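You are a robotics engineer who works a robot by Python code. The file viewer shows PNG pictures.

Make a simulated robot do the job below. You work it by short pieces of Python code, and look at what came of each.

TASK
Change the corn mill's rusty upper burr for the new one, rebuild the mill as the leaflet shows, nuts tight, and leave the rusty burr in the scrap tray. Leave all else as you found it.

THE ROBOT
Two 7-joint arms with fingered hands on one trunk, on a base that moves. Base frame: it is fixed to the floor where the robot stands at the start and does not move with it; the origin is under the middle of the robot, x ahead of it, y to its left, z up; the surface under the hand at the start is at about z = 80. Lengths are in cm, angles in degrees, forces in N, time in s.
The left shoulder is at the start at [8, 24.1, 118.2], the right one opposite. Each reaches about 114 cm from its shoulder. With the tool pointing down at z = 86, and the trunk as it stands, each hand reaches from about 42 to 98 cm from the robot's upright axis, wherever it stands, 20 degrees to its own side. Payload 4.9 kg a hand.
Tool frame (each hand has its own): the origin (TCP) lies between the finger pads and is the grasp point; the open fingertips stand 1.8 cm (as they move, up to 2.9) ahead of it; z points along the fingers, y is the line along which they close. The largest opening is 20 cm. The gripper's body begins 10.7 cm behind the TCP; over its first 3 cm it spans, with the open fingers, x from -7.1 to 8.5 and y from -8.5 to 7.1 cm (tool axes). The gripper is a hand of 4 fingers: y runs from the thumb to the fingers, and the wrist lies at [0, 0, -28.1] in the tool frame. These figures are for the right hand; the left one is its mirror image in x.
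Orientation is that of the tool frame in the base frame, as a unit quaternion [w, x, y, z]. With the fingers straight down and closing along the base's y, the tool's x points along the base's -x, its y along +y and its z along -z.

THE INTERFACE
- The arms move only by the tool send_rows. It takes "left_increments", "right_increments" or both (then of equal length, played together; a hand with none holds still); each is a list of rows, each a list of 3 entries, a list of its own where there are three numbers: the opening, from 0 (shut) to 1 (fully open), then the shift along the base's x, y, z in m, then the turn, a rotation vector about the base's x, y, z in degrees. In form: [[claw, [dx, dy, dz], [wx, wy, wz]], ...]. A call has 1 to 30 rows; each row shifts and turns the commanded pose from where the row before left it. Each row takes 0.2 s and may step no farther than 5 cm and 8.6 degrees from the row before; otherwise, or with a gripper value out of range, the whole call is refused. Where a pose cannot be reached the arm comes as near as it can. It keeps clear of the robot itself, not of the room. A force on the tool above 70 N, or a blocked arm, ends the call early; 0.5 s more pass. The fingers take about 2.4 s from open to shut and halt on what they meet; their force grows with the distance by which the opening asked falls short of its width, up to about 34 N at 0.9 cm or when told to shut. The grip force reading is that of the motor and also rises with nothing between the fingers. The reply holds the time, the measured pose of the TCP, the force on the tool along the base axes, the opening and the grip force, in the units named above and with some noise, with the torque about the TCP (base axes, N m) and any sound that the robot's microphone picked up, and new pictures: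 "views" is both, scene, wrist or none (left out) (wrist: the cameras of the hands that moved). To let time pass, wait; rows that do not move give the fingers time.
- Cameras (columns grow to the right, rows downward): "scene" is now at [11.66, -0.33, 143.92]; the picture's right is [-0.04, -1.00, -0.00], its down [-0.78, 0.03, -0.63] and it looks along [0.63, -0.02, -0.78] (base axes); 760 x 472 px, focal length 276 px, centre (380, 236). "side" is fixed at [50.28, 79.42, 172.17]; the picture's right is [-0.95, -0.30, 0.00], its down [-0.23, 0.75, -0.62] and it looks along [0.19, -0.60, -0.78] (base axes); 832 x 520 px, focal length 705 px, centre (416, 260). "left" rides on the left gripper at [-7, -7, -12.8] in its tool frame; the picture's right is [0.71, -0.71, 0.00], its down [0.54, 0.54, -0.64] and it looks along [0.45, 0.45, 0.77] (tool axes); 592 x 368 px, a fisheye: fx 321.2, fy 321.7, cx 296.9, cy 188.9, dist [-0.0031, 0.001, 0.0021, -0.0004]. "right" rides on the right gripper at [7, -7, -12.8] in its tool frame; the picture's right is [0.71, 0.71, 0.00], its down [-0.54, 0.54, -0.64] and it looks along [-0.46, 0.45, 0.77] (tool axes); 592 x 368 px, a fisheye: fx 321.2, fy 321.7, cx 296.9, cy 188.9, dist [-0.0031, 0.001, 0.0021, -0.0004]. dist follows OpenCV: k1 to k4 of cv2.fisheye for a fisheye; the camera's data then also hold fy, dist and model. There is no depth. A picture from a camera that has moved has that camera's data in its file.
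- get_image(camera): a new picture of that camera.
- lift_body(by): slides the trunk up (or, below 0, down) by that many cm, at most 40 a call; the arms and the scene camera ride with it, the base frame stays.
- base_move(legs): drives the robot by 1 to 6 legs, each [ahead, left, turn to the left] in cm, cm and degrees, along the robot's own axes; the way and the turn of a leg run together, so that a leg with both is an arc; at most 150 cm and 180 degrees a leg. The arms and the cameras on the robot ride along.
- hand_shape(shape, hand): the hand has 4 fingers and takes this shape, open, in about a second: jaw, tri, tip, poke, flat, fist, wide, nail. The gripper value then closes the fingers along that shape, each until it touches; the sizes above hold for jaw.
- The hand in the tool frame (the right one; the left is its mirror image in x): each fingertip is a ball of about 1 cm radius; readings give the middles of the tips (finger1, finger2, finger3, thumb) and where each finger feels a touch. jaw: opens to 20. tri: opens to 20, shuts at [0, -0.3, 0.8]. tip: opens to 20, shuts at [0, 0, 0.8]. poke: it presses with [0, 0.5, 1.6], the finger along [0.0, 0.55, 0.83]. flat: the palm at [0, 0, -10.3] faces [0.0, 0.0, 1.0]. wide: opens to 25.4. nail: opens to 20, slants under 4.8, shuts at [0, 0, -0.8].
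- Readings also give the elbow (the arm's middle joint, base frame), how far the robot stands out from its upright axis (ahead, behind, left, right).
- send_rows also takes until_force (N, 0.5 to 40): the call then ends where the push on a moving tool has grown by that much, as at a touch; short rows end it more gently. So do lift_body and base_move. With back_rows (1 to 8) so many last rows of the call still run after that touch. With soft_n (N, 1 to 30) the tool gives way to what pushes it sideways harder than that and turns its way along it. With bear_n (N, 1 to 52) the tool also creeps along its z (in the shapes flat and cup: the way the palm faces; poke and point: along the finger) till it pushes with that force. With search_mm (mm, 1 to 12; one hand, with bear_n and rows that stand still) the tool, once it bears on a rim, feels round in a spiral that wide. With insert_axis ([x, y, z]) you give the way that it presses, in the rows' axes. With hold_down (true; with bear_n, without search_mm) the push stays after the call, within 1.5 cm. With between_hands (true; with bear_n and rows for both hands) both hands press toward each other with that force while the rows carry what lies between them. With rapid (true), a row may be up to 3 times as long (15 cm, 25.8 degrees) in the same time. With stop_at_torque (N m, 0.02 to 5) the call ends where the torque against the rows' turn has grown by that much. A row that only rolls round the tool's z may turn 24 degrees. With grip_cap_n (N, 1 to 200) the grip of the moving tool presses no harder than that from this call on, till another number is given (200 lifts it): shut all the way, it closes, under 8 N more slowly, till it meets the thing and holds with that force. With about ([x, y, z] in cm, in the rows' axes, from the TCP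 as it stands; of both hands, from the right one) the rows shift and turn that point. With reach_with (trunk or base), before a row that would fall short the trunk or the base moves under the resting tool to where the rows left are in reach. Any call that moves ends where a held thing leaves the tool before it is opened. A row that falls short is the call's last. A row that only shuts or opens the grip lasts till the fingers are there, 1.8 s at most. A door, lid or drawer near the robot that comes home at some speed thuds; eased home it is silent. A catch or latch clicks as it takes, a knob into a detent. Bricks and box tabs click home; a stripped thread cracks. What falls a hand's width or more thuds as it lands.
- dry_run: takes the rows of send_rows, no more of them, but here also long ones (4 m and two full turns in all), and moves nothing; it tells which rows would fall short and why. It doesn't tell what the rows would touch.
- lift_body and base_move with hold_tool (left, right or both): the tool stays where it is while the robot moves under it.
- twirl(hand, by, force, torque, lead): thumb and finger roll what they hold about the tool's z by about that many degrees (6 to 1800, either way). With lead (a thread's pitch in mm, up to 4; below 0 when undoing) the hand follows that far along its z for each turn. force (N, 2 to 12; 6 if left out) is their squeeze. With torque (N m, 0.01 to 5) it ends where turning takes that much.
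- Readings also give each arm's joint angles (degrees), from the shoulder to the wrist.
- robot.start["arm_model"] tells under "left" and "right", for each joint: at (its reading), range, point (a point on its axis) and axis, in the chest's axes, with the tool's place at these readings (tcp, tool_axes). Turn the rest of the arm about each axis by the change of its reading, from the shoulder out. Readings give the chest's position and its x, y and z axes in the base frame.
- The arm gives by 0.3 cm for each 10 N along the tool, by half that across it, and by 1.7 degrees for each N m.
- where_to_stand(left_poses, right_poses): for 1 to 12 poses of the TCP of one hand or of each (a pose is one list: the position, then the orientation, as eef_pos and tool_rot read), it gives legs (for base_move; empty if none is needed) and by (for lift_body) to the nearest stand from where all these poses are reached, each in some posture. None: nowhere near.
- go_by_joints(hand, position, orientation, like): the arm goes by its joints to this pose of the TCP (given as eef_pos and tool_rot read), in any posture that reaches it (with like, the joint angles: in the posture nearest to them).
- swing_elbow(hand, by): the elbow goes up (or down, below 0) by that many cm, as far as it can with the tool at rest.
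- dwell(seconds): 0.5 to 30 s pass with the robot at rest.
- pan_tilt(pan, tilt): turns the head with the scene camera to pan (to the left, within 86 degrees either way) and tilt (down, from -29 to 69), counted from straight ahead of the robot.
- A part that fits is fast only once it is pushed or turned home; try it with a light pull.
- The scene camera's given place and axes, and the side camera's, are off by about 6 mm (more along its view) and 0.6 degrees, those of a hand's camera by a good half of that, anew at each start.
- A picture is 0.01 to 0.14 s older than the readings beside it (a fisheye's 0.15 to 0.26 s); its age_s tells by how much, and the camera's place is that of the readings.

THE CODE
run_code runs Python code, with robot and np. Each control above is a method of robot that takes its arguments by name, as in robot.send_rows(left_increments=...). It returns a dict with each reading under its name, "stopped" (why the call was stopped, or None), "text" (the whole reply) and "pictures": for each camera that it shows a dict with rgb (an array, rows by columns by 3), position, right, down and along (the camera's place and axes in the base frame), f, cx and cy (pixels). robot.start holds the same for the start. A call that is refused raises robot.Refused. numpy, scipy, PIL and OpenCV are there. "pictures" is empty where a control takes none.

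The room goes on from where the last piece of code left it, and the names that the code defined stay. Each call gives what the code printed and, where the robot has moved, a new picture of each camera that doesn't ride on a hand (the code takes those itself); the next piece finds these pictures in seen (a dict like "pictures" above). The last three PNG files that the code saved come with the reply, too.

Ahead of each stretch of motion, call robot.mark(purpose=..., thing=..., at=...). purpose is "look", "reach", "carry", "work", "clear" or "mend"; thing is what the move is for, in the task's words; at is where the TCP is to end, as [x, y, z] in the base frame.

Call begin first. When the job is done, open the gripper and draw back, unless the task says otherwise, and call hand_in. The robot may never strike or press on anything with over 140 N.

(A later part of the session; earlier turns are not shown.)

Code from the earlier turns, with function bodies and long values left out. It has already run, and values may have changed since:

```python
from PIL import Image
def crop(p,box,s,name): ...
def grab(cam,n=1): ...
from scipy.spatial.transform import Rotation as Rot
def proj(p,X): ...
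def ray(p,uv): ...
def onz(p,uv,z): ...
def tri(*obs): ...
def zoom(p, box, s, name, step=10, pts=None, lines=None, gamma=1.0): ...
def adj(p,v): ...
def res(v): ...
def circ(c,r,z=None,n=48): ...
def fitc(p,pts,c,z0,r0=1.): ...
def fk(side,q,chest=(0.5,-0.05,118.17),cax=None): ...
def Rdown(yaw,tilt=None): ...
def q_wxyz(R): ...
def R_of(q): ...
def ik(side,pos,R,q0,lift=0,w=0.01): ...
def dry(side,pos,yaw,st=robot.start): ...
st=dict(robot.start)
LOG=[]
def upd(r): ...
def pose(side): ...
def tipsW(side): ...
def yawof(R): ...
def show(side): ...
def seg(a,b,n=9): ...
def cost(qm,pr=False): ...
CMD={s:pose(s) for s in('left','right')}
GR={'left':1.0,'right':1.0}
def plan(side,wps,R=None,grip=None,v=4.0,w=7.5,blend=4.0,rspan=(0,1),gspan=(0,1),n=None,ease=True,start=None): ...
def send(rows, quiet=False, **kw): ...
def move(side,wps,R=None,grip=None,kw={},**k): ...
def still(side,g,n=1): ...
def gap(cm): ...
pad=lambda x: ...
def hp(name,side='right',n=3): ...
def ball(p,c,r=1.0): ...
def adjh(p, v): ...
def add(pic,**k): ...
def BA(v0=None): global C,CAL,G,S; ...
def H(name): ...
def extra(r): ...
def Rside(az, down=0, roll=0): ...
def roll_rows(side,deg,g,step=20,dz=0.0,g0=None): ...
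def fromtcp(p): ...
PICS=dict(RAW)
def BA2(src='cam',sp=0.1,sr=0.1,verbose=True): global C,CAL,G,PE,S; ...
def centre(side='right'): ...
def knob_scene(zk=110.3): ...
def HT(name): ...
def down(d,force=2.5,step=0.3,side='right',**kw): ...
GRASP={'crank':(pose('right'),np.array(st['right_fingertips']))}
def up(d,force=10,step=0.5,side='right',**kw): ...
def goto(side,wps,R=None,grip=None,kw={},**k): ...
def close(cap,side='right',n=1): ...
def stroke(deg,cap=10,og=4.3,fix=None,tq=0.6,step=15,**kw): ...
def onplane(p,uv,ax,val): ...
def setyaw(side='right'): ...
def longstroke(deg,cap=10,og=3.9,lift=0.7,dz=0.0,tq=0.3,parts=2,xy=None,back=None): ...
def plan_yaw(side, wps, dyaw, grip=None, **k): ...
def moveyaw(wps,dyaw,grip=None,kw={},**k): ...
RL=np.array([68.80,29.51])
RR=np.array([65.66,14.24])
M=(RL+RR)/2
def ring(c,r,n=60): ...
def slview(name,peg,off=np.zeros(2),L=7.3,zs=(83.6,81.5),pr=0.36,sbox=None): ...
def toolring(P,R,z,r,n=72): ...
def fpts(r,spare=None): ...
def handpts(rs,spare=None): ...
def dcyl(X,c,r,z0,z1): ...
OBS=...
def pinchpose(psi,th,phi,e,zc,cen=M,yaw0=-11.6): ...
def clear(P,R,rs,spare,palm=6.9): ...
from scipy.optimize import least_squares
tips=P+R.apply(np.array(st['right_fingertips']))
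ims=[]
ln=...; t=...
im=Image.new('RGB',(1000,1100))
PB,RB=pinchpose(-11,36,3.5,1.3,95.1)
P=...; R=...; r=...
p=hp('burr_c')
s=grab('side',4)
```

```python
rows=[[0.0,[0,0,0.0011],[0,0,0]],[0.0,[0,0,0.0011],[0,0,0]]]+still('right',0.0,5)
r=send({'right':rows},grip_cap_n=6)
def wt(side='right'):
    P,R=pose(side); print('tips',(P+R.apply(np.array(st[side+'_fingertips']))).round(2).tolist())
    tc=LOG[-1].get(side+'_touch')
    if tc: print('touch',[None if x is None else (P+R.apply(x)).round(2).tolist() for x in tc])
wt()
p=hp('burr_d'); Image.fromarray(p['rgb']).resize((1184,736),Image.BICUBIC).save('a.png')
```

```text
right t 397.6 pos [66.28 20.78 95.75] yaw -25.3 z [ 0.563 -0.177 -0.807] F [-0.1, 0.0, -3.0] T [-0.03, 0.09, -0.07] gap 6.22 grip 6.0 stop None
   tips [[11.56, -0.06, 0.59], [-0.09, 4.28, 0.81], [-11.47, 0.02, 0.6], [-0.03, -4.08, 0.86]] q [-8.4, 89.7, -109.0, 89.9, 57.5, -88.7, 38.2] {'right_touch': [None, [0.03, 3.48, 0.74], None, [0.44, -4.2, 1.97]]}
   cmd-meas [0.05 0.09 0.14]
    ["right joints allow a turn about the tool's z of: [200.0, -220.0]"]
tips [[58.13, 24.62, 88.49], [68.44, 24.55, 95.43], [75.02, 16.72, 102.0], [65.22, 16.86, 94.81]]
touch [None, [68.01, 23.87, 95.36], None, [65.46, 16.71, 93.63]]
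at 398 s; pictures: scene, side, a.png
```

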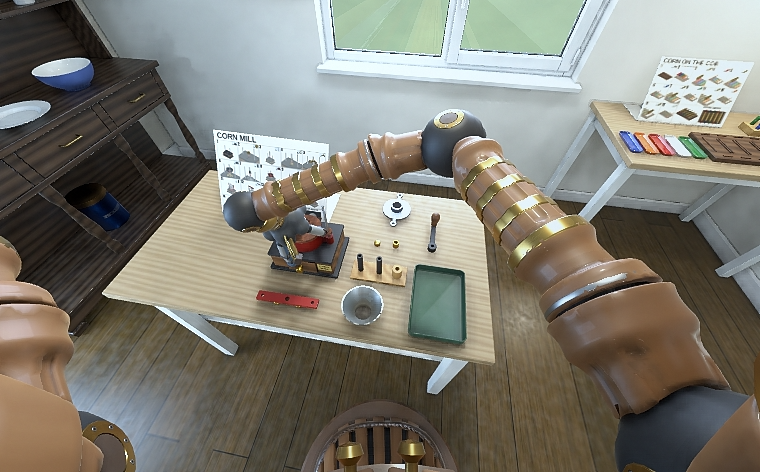

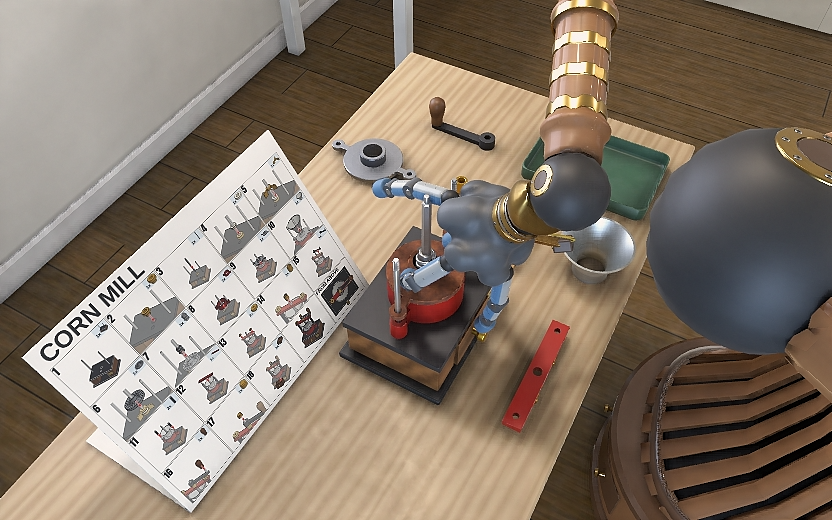

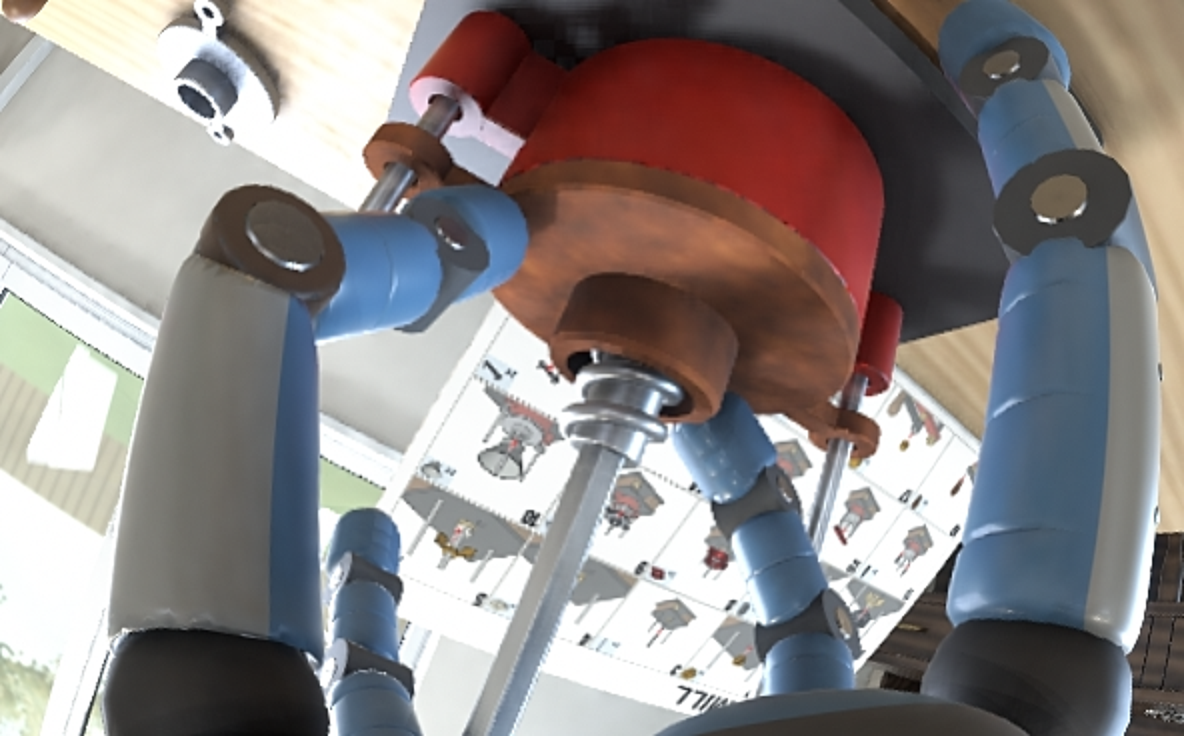

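```python
r=upd(robot.dwell(seconds=1.0)); show('right'); wt()
```

```text
right t 398.6 pos [66.28 20.78 95.75] yaw -25.3 z [ 0.563 -0.177 -0.807] F [-0.5, -1.1, -2.2] T [-0.03, 0.11, -0.06] gap 6.22 grip 5.7 stop None
   tips [[11.56, -0.06, 0.59], [0.0, 4.16, 0.8], [-11.47, 0.02, 0.6], [-0.03, -4.08, 0.86]] q [-8.4, 89.7, -109.0, 89.9, 57.5, -88.7, 38.2] {'right_touch': [None, [0.15, 3.58, 0.78], None, [0.35, -4.15, 1.91]]}
tips [[58.13, 24.62, 88.49], [68.32, 24.47, 95.38], [75.02, 16.72, 102.0], [65.22, 16.86, 94.81]]
touch [None, [67.98, 23.99, 95.27], None, [65.51, 16.74, 93.73]]
at 399 s; pictures: scene, side
```

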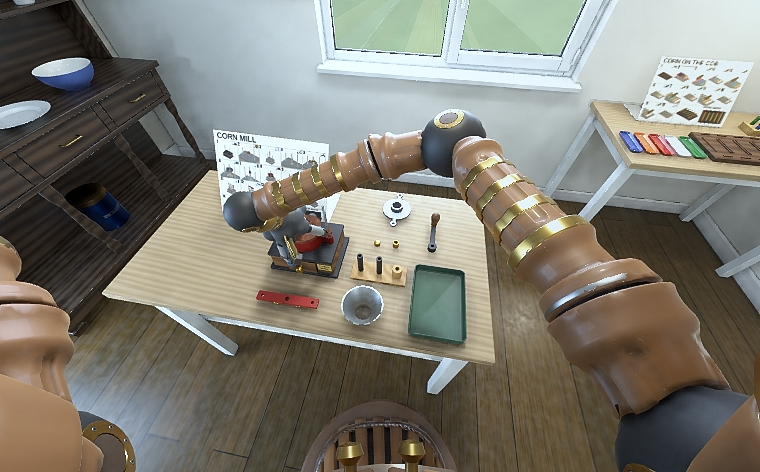

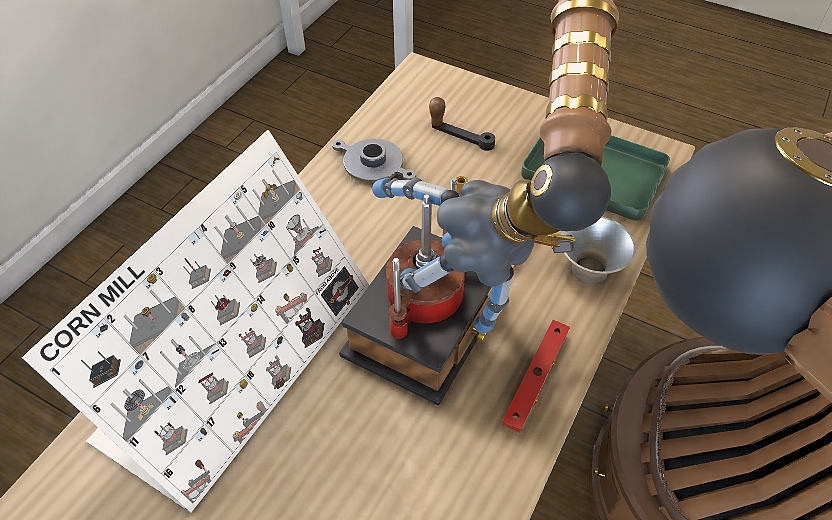

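```python
P,R=pose('right'); print('M in tool',R.inv().apply(np.array([M[0],M[1],95.2])-P).round(2))
PB,RB=pinchpose(-11,36,2.3,1.5,95.3); print(PB.round(2))
robot.mark(purpose='mend',thing='rusty upper burr',at=PB.round(2).tolist())
r=send({'right':still('right',gap(7.8),1)},quiet=True)
r=goto('right',[PB],RB,n=2,kw=dict(until_force=4)); wt()
if not r['stopped'] and 'right_touch' not in LOG[-1]:
    r=close(8); wt()
p=hp('burr_e'); Image.fromarray(p['rgb']).resize((1184,736),Image.BICUBIC).save('a.png')
```

```text
M in tool [0.01 1.34 0.79]
[66.21 20.65 95.89]
right t 400.5 pos [66.2  20.68 95.95] yaw -24.3 z [ 0.555 -0.19  -0.81 ] F [0.2, 0.1, -0.3] T [-0.02, 0.0, 0.0] gap 7.91 grip 0.0 stop None
   tips [[14.65, -0.01, -1.32], [0.08, 4.89, 0.78], [-14.58, -0.08, -1.26], [0.07, -4.97, 0.8]] q [-8.3, 89.9, -108.9, 89.9, 58.2, -89.2, 37.3] {}
   cmd-meas [ 0.01 -0.03 -0.06]
    ["right joints allow a turn about the tool's z of: [200.0, -210.0]"]
tips [[54.63, 25.81, 88.45], [68.44, 25.07, 95.49], [76.25, 15.98, 105.5], [64.7, 15.96, 95.04]]
right t 403.8 pos [66.23 20.66 95.9 ] yaw -24.3 z [ 0.555 -0.19  -0.81 ] F [0.5, -1.2, -0.5] T [0.0, -0.02, 0.02] gap 4.15 grip 8.4 stop None
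   tips [[12.88, 0.0, -0.14], [0.02, 4.61, 0.84], [-12.91, 0.01, -0.06], [-0.06, -1.32, 0.82]] q [-8.3, 89.8, -108.9, 89.8, 58.2, -89.3, 37.3] {'right_touch': [None, [-0.02, 3.93, 0.81], None, [0.02, -0.63, 0.82]]}
   cmd-meas [-0.02 -0.01 -0.01]
    ["right joints allow a turn about the tool's z of: [200.0, -210.0]"]
tips [[56.63, 24.99, 88.48], [68.44, 24.76, 95.41], [75.74, 16.37, 103.5], [66.23, 19.27, 95.21]]
touch [None, [68.19, 24.13, 95.43], None, [66.43, 19.93, 95.2]]
at 404 s; pictures: scene, side, a.png
```

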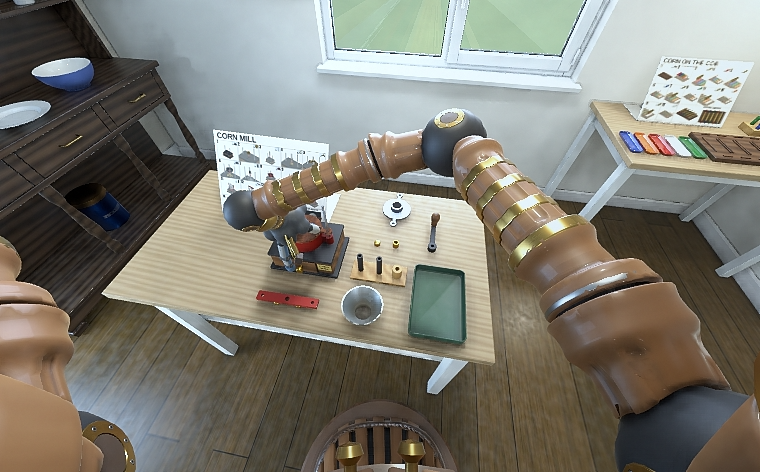

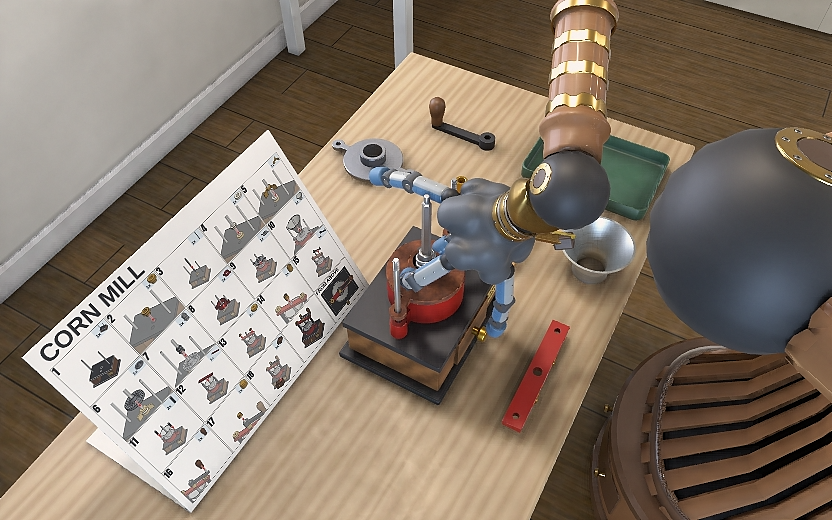

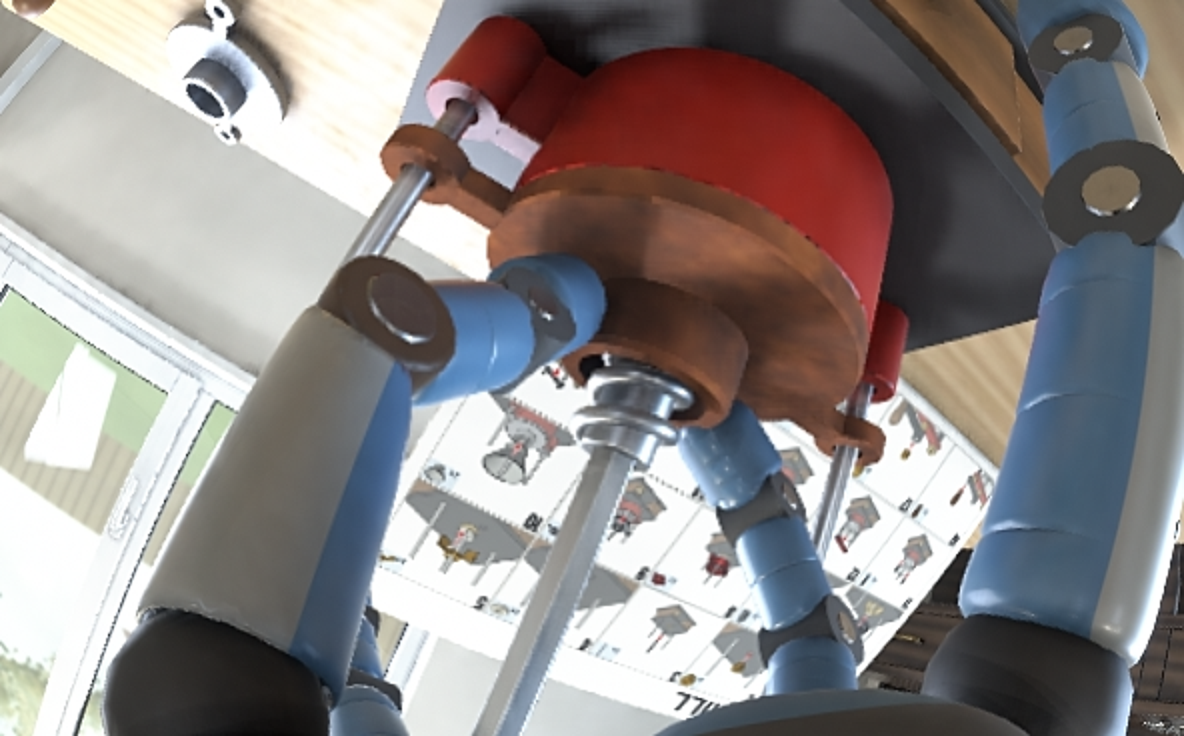

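```python
robot.mark(purpose='carry',thing='rusty upper burr',at=[47.5,-18.7,84.5])
r=send({'right':still('right',0.0,3)},grip_cap_n=30); wt(); GRASP['burr']=pose('right')
if st['right_finger_force']>18:
    r=up(2.4,force=18,step=0.4); wt()
p=hp('burr_f'); Image.fromarray(p['rgb']).resize((1184,736),Image.BICUBIC).save('a.png')
```

```text
right t 405.2 pos [66.06 20.52 95.93] yaw -24.3 z [ 0.555 -0.19  -0.81 ] F [1.1, -1.3, 0.1] T [-0.02, -0.03, -0.06] gap 4.15 grip 29.6 stop None
   tips [[11.61, -0.05, 0.6], [0.0, 4.52, 0.76], [-11.53, 0.05, 0.62], [0.01, -1.26, 0.67]] q [-8.4, 89.8, -108.9, 89.8, 58.2, -89.3, 37.3] {'right_touch': [None, [-0.02, 3.96, 0.77], None, [0.03, -0.57, 0.77]]}
   cmd-meas [ 0.15  0.13 -0.04]
    ["right joints allow a turn about the tool's z of: [200.0, -210.0]"]
tips [[57.79, 24.24, 88.65], [68.21, 24.55, 95.52], [74.95, 16.6, 102.18], [65.94, 19.23, 95.33]]
touch [None, [68.01, 24.02, 95.5], None, [66.25, 19.86, 95.26]]
right t 406.9 pos [66.14 20.62 98.38] yaw -24.3 z [ 0.552 -0.194 -0.811] F [0.4, -0.2, -7.6] T [-0.1, 0.03, -0.09] gap 4.13 grip 29.8 stop None
   tips [[11.53, 0.04, 0.63], [0.0, 4.5, 0.72], [-11.47, 0.05, 0.63], [0.01, -1.26, 0.67]] q [-8.0, 92.3, -107.8, 91.1, 60.6, -90.4, 36.8] {'right_touch': [None, [0.06, 3.85, 0.68], None, [-0.05, -0.74, 0.83]]}
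   cmd-meas [ 0.07  0.03 -0.09]
    ["right joints allow a turn about the tool's z of: [170.0, -210.0]"]
tips [[57.98, 24.39, 91.14], [68.27, 24.63, 97.98], [74.99, 16.71, 104.57], [66.02, 19.33, 97.78]]
touch [None, [67.95, 24.06, 97.95], None, [66.35, 19.76, 97.71]]
at 407 s; pictures: scene, side, a.png
```

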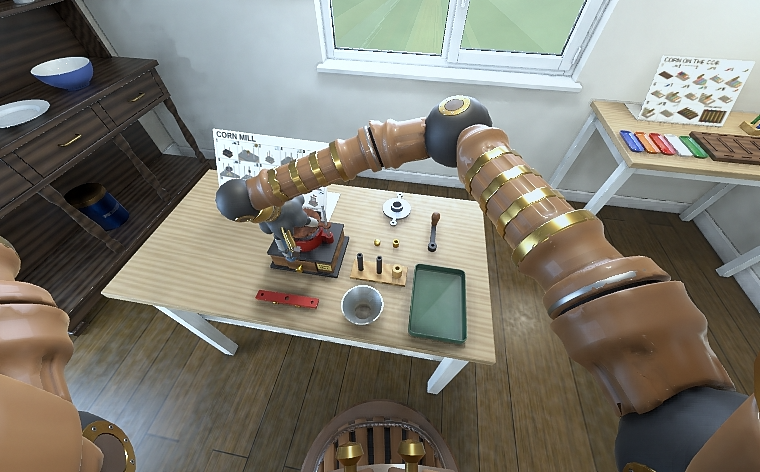

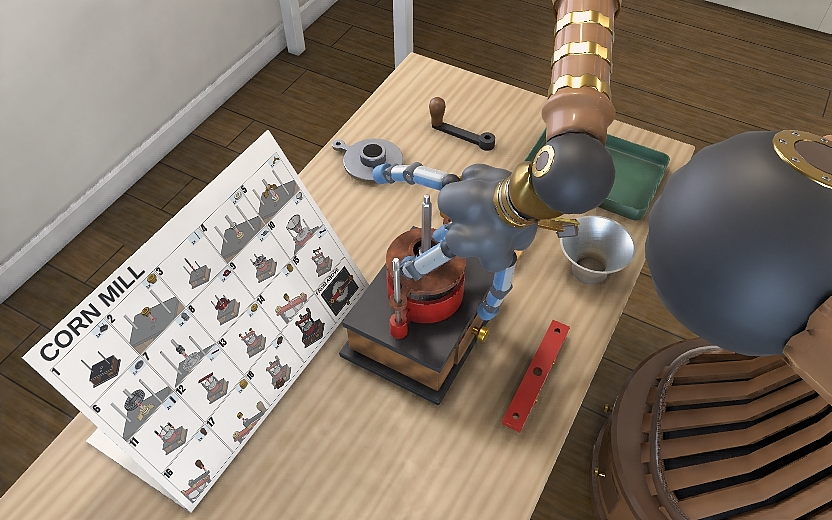

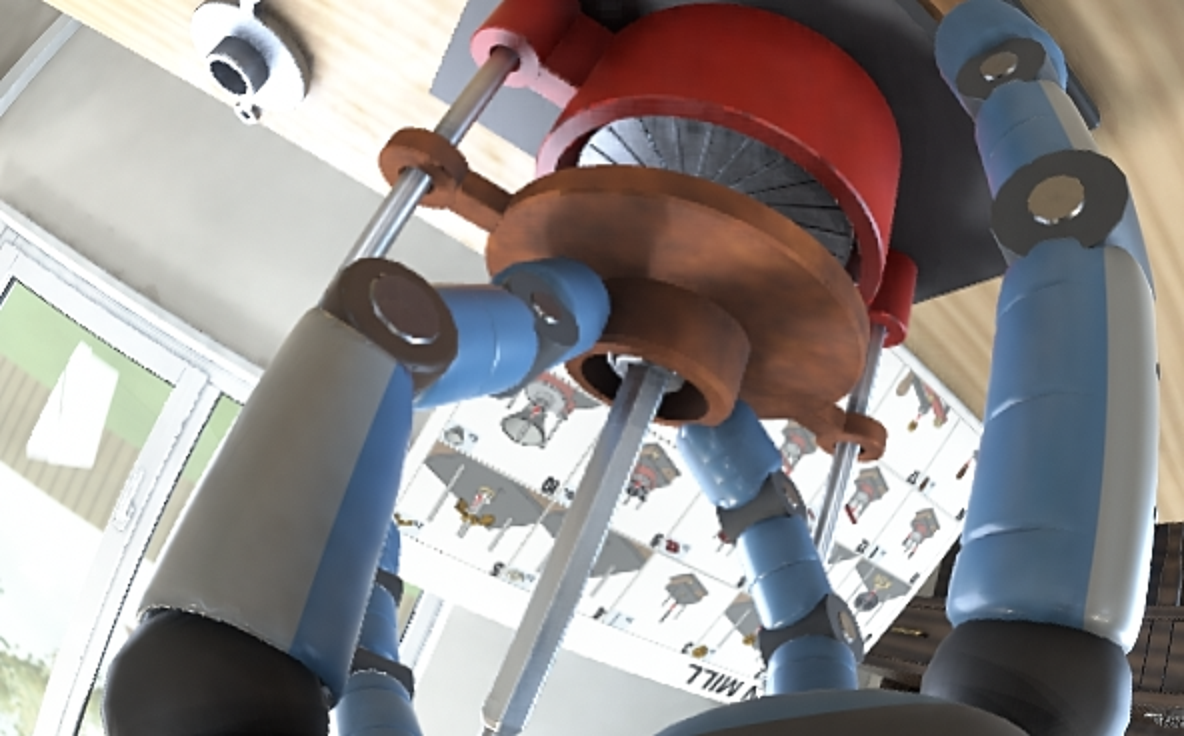

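```python
P=CMD['right'][0]
r=move('right',[[P[0],P[1],114.5]],v=1.5,kw=dict(until_force=7)); wt()
p=hp('burr_g'); Image.fromarray(p['rgb']).resize((1184,736),Image.BICUBIC).save('a.png')
```

```text
right t 414.1 pos [ 66.26  20.64 114.13] yaw -24.6 z [ 0.553 -0.191 -0.811] F [-0.3, 0.7, 0.4] T [0.0, 0.01, 0.01] gap 1.96 grip 30.1 stop stopped in row 14 (right hand): the force on the tool changed by as much as was asked; the commanded pose now lies on the row's line, as far along as the tool got
   tips [[11.53, 0.04, 0.63], [-0.09, 1.83, -0.19], [-11.47, 0.05, 0.63], [-0.03, 0.52, 0.07]] q [-5.7, 102.2, -98.0, 93.1, 69.6, -97.5, 30.8] {}
   cmd-meas [0. 0. 0.]
    ["right joints allow a turn about the tool's z of: [150.0, -200.0]", "stopped in row 14 (right hand): the force on the tool changed by as much as was asked; the commanded pose now lies on the row's line, as far along as the tool got"]
tips [[58.11, 24.45, 106.89], [66.93, 22.33, 114.42], [75.1, 16.69, 120.32], [66.52, 21.1, 114.11]]
at 415 s; pictures: scene, side, a.png
```

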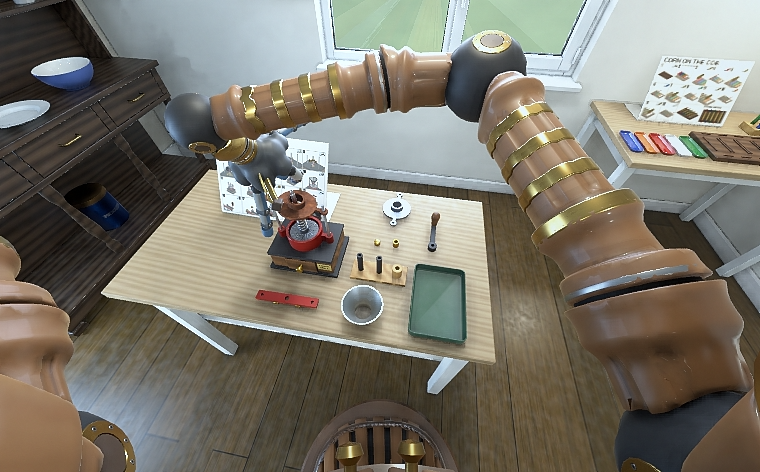

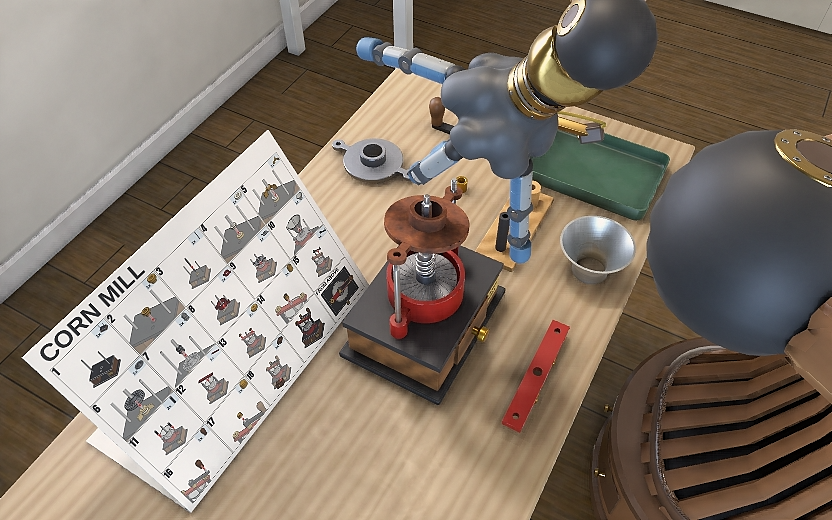

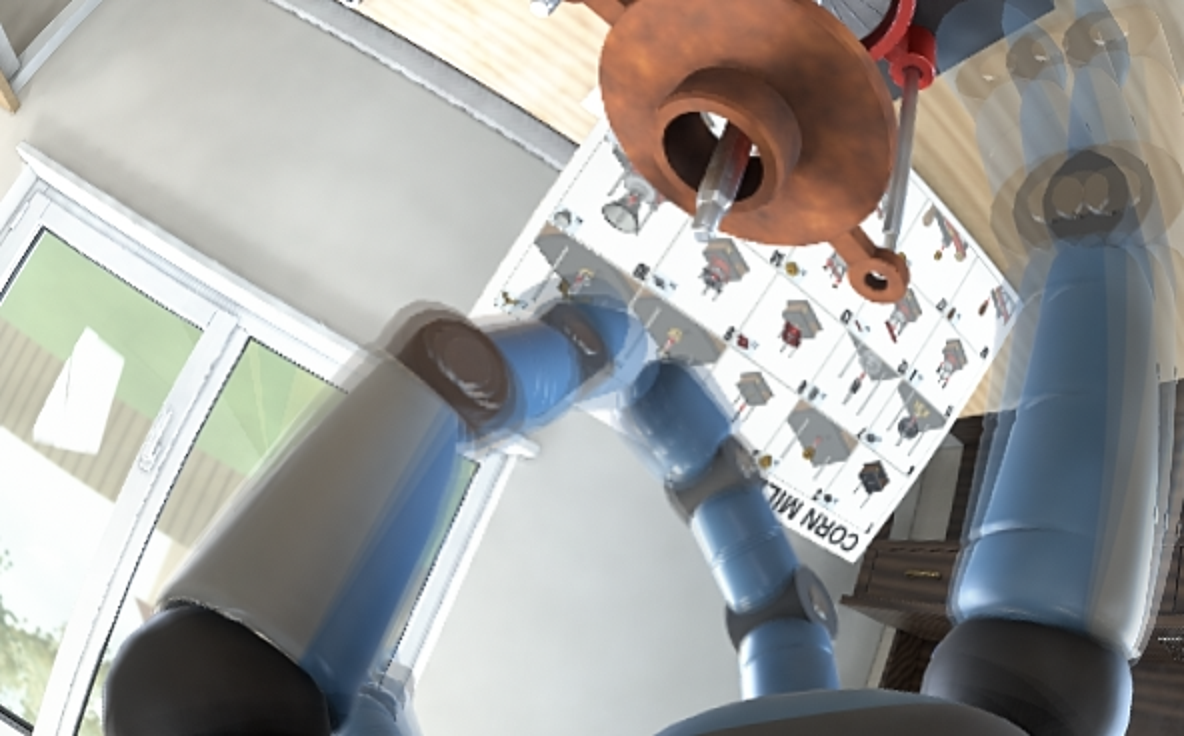

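```python
print(LOG[-1]['text'][-900:])
p=hp('burr_h'); t=HT('burr_h')
zoom(t,(250,0,490,180),5,'a.png',step=10,lines=[ring([RL[0],RL[1],104.55],0.4),ring([RR[0],RR[1],104.55],0.4),ring([M[0],M[1],108.9],0.35)])
s=grab('side',8); PICS['s_burr_h']=s; zoom(adj(s,CAL[:6]),(370,165,490,345),6,'b.png',step=0,gamma=0.8)
c=grab('scene',8); PICS['c_burr_h']=c; zoom(adj(c,CAL[6:12]),(260,175,345,265),11,'c.png',step=0,gamma=0.8)
```

```text
.26, 20.64, 114.13]
right_tool_rot: [0.305, 0.194, 0.931, -0.039]
right_wrist_force: [-0.3, 0.7, 0.4]
right_ft_torque: [0.0, 0.01, 0.01]
right_finger_gap: 1.96
right_finger_force: 30.1
right_shape: tip
right_fingertips: [[11.53, 0.04, 0.63], [-0.09, 1.83, -0.19], [-11.47, 0.05, 0.63], [-0.03, 0.52, 0.07]]
right_joint angles: [-5.7, 102.2, -98.0, 93.1, 69.6, -97.5, 30.8]
right_elbow: [51.17, -15.82, 142.61]
right joints allow a turn about the tool's z of: [150.0, -200.0]
trunk travel left (down, up): [-35.3, 48.7]
robot x, y, heading: [0.03, 0.25, -0.2]
stands out: [76.8, 30.0, 86.8, 32.2]
chest position: [0.44, 0.41, 133.41]
chest axes: [[1.0, 0.0, -0.004], [0.0, 1.0, -0.0032], [0.004, 0.0032, 1.0]]
head pan, tilt: [-2.1, 50.8]
stopped in row 14 (right hand): the force on the tool changed by as much as was asked; the commanded pose now lies on the row's line, as far along as the tool got
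at 415 s; pictures: a.png, b.png, c.png
```

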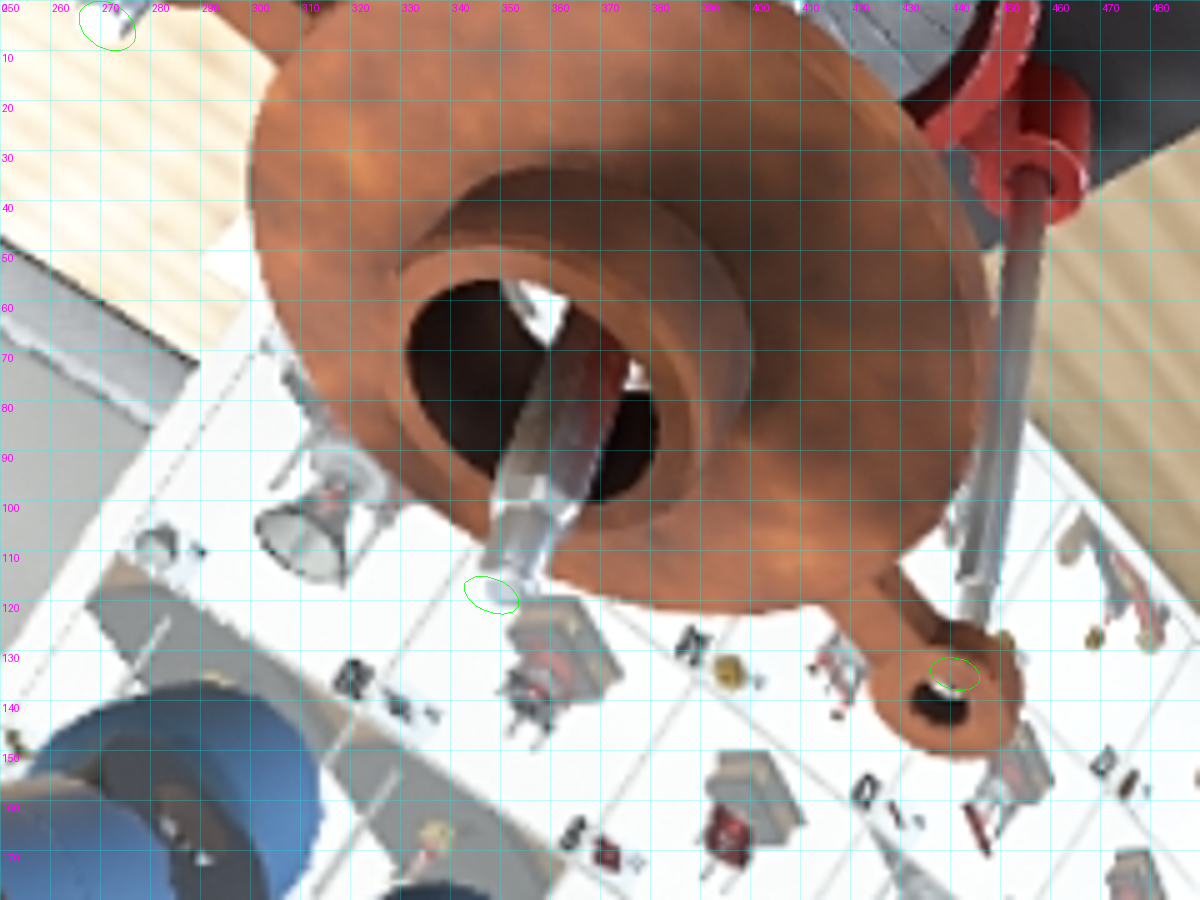

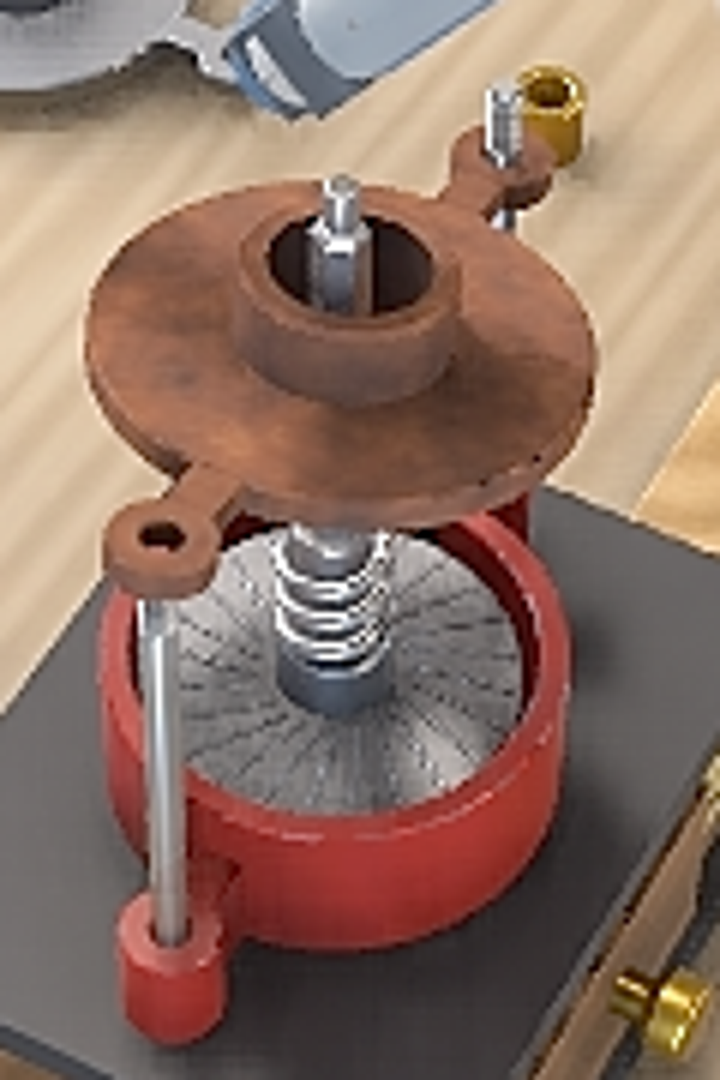

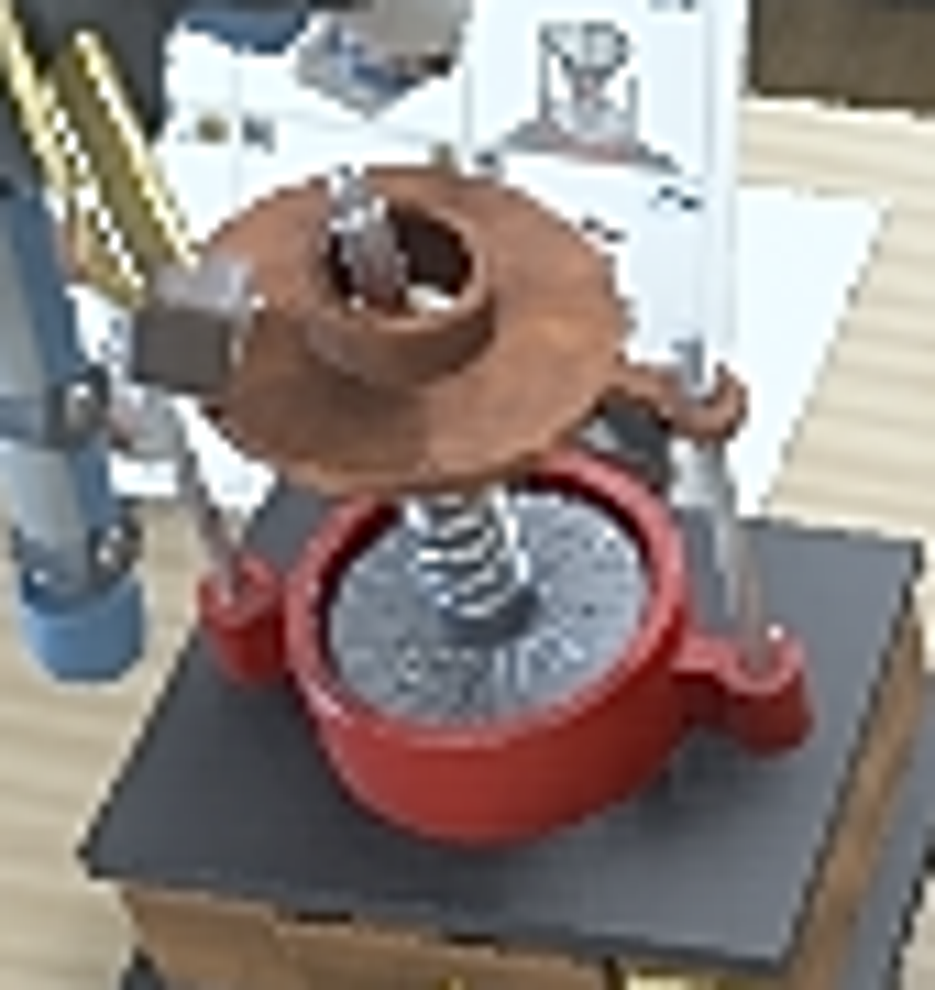

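```python
sa=adj(PICS['s_burr_h'],CAL[:6]); ca=adj(PICS['c_burr_h'],CAL[6:12]); t=HT('burr_h')
# local corrections of the fixed cameras from known points
print('side shaft top',proj(sa,[[M[0],M[1],108.9],[RR[0],RR[1],104.55]]),'seen',(370+343/6,165+186/6),(370+503/6,165+90/6))
print('scene',proj(ca,[[M[0],M[1],108.9],[RR[0],RR[1],104.55]]),'seen',(260+345/11,175+180/11),(260+688/11,175+345/11))
ds=np.array([370+343/6,165+186/6])-proj(sa,[[M[0],M[1],108.9]])[0]; dc=np.array([260+345/11,175+180/11])-proj(ca,[[M[0],M[1],108.9]])[0]; dh=np.array([350.5,118.3])-proj(t,[[M[0],M[1],108.9]])[0]
print(ds,dc,dh)
mod=np.array([[0,7.8,0],[0,-7.8,0],[0,0,1.9]])
def bp(x): 
    R=Rot.from_rotvec(x[3:])*Rot.from_euler('z',-11.6,degrees=True); return x[:3],R
def res(x):
    c,R=bp(x); X=c+R.apply(mod)
    a=proj(sa,X)+ds-np.array([[396.8,254],[453.8,191.3],[428.5,209.2]])
    b=proj(t,X[[0,2]])+dh-np.array([[438.2,140.6],[356.4,78.2]])
    d=proj(ca,X[[1,2]])+dc-np.array([[323.6,210.5],[296.5,198.3]])
    e=(X[1,:2]-RR[:2])*10
    return np.r_[a.ravel(),b.ravel()*0.7,d.ravel()*0.7,e]
f=least_squares(res,np.r_[M[0],M[1],104,0,0,0]); c,R=bp(f.x); print(c.round(2),np.degrees(f.x[3:]).round(1),'n',R.apply([0,0,1]).round(3),f.fun.round(1)); print((c+R.apply(mod)).round(2))
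BC,BR=c,R
def bring(c,R,z,r,y=0,n=60):
    a=np.linspace(0,2*np.pi,n); return c+R.apply(np.c_[r*np.cos(a),y+r*np.sin(a),np.full(n,z)])
def blines(c,R): return [bring(c,R,0,5.5),bring(c,R,1.9,2.3),bring(c,R,1.9,1.73),bring(c,R,0,2.3),bring(c,R,0,1.2,7.8),bring(c,R,0,1.2,-7.8),bring(c,R,0,.46,7.8),bring(c,R,0,.46,-7.8)]
zoom(t,(250,0,490,180),5,'a.png',step=0,lines=blines(c,R)); zoom(sa,(370,165,490,285),7,'b.png',step=0,gamma=0.8,lines=blines(c,R))
```

```text
side shaft top [[427.13045432 195.69666983]
 [453.97242067 181.38919463]] seen (427.1666666666667, 196.0) (453.8333333333333, 180.0)
scene [[291.28659491 190.38965521]
 [321.89788111 205.66948728]] seen (291.3636363636364, 191.36363636363637) (322.54545454545456, 206.36363636363637)
[0.03621235 0.30333017] [0.07704146 0.97398115] [ 2.19675474 -0.78456496]
[ 67.24  21.64 104.01] [10.5 -2.1 -0.3] n [-0.036 -0.182  0.983] [ 0.3  0.4 -0.2  0.3  0.   0.3 -0.4  0.3  0.1  0.9 -0.1  0.8 -0.3  1.
 -0.1 -1. ]
[[ 68.82  29.14 105.46]
 [ 65.65  14.14 102.56]
 [ 67.17  21.29 105.87]]
at 415 s; pictures: a.png, b.png
```

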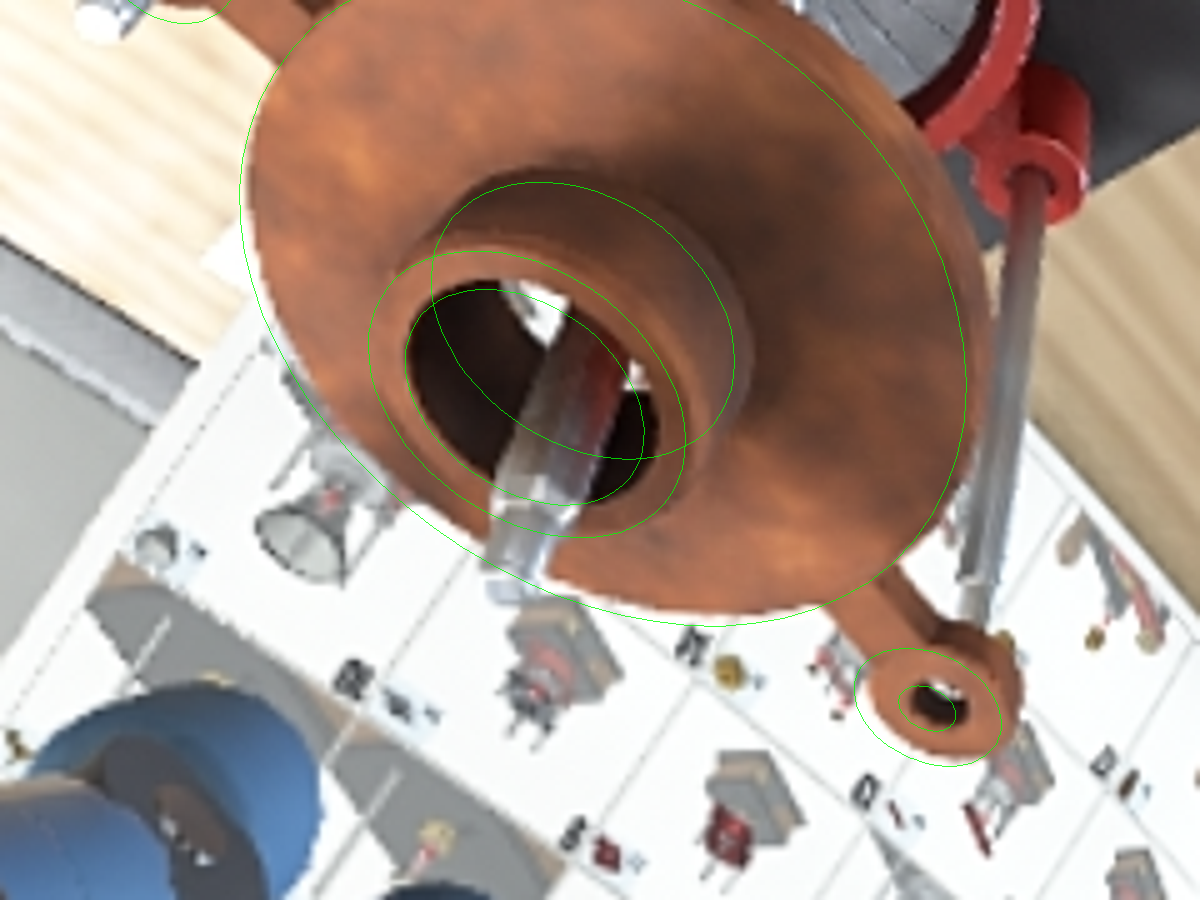

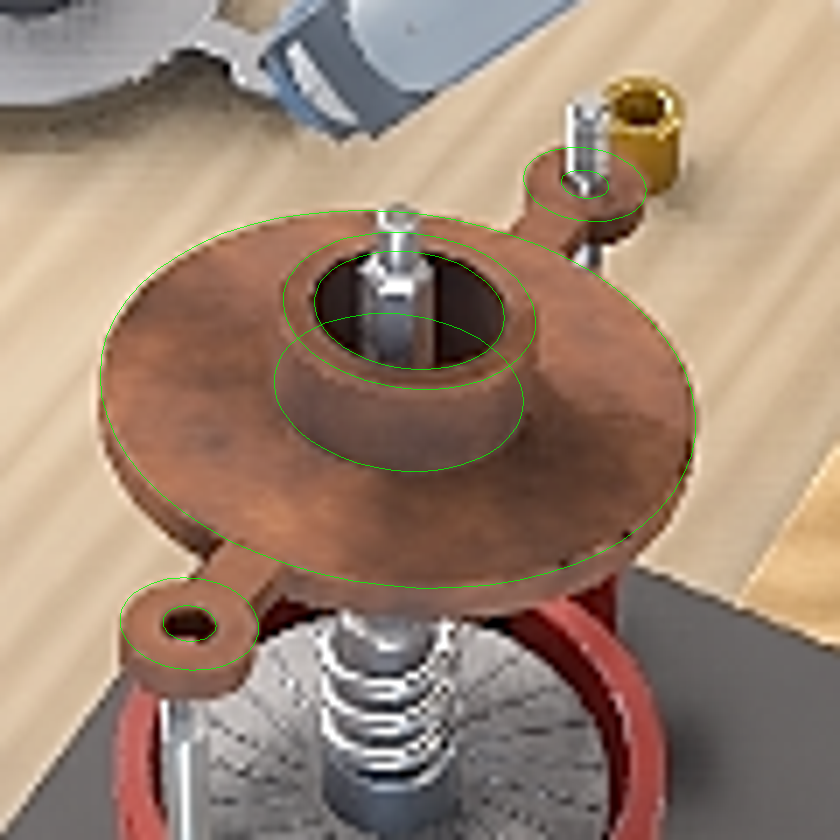

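```python
n=BR.apply([0,0,1]); ax=np.cross([0,0,1],n); Rt=Rot.from_rotvec(ax/np.linalg.norm(ax)*np.arccos(n[2]))
RG=Rt*Rdown(-56.6); PG=BC+n*(1.42+0.8); print(PG.round(2))
robot.mark(purpose='mend',thing='rusty upper burr',at=PG.round(2).tolist())
r=upd(robot.hand_shape(shape='jaw',hand='right')); GR['right']=1.0; CMD['right']=pose('right')
r=move('right',[PG+n*7.5,PG+n*2.2],RG,gap(7.0),rspan=(0,0.55),gspan=(0.1,0.8),blend=1.5,v=1.5)
r=goto('right',[PG],RG,v=0.6,kw=dict(until_force=3)); wt()
p=hp('burr_i'); t=HT('burr_i'); zoom(t,(130,50,470,290),3.5,'a.png',step=0,lines=blines(BC,BR))
```

```text
[ 67.16  21.23 106.19]
right t 420.3 pos [ 67.07  20.88 108.23] yaw -55.8 z [ 0.038  0.181 -0.983] F [0.6, 0.8, -1.4] T [0.0, -0.02, 0.01] gap 7.11 grip 0.2 stop None
   tips [[4.29, -0.08, 0.85], [-0.01, 4.43, 0.81], [-4.45, -0.04, 0.81], [-0.08, -4.51, 0.86]] q [4.9, 86.5, -82.6, 83.4, 85.4, -86.2, 44.4] {}
   cmd-meas [ 0.01 -0.05  0.12]
    ["right joints allow a turn about the tool's z of: [130.0, -210.0]"]
right t 421.9 pos [ 67.17  21.16 106.22] yaw -55.8 z [ 0.038  0.181 -0.983] F [-0.3, 0.9, -1.2] T [0.01, 0.0, 0.03] gap 7.11 grip 0.2 stop None
   tips [[4.5, 0.01, 0.79], [-0.01, 4.43, 0.81], [-4.45, -0.04, 0.81], [-0.08, -4.51, 0.86]] q [4.5, 85.0, -83.3, 82.8, 84.1, -85.2, 44.1] {}
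   cmd-meas [-0.01  0.07 -0.03]
    ["right joints allow a turn about the tool's z of: [130.0, -210.0]"]
tips [[64.7, 25.0, 106.03], [70.88, 23.7, 106.01], [69.65, 17.63, 104.84], [63.51, 18.8, 104.77]]
at 422 s; pictures: scene, side, a.png
```

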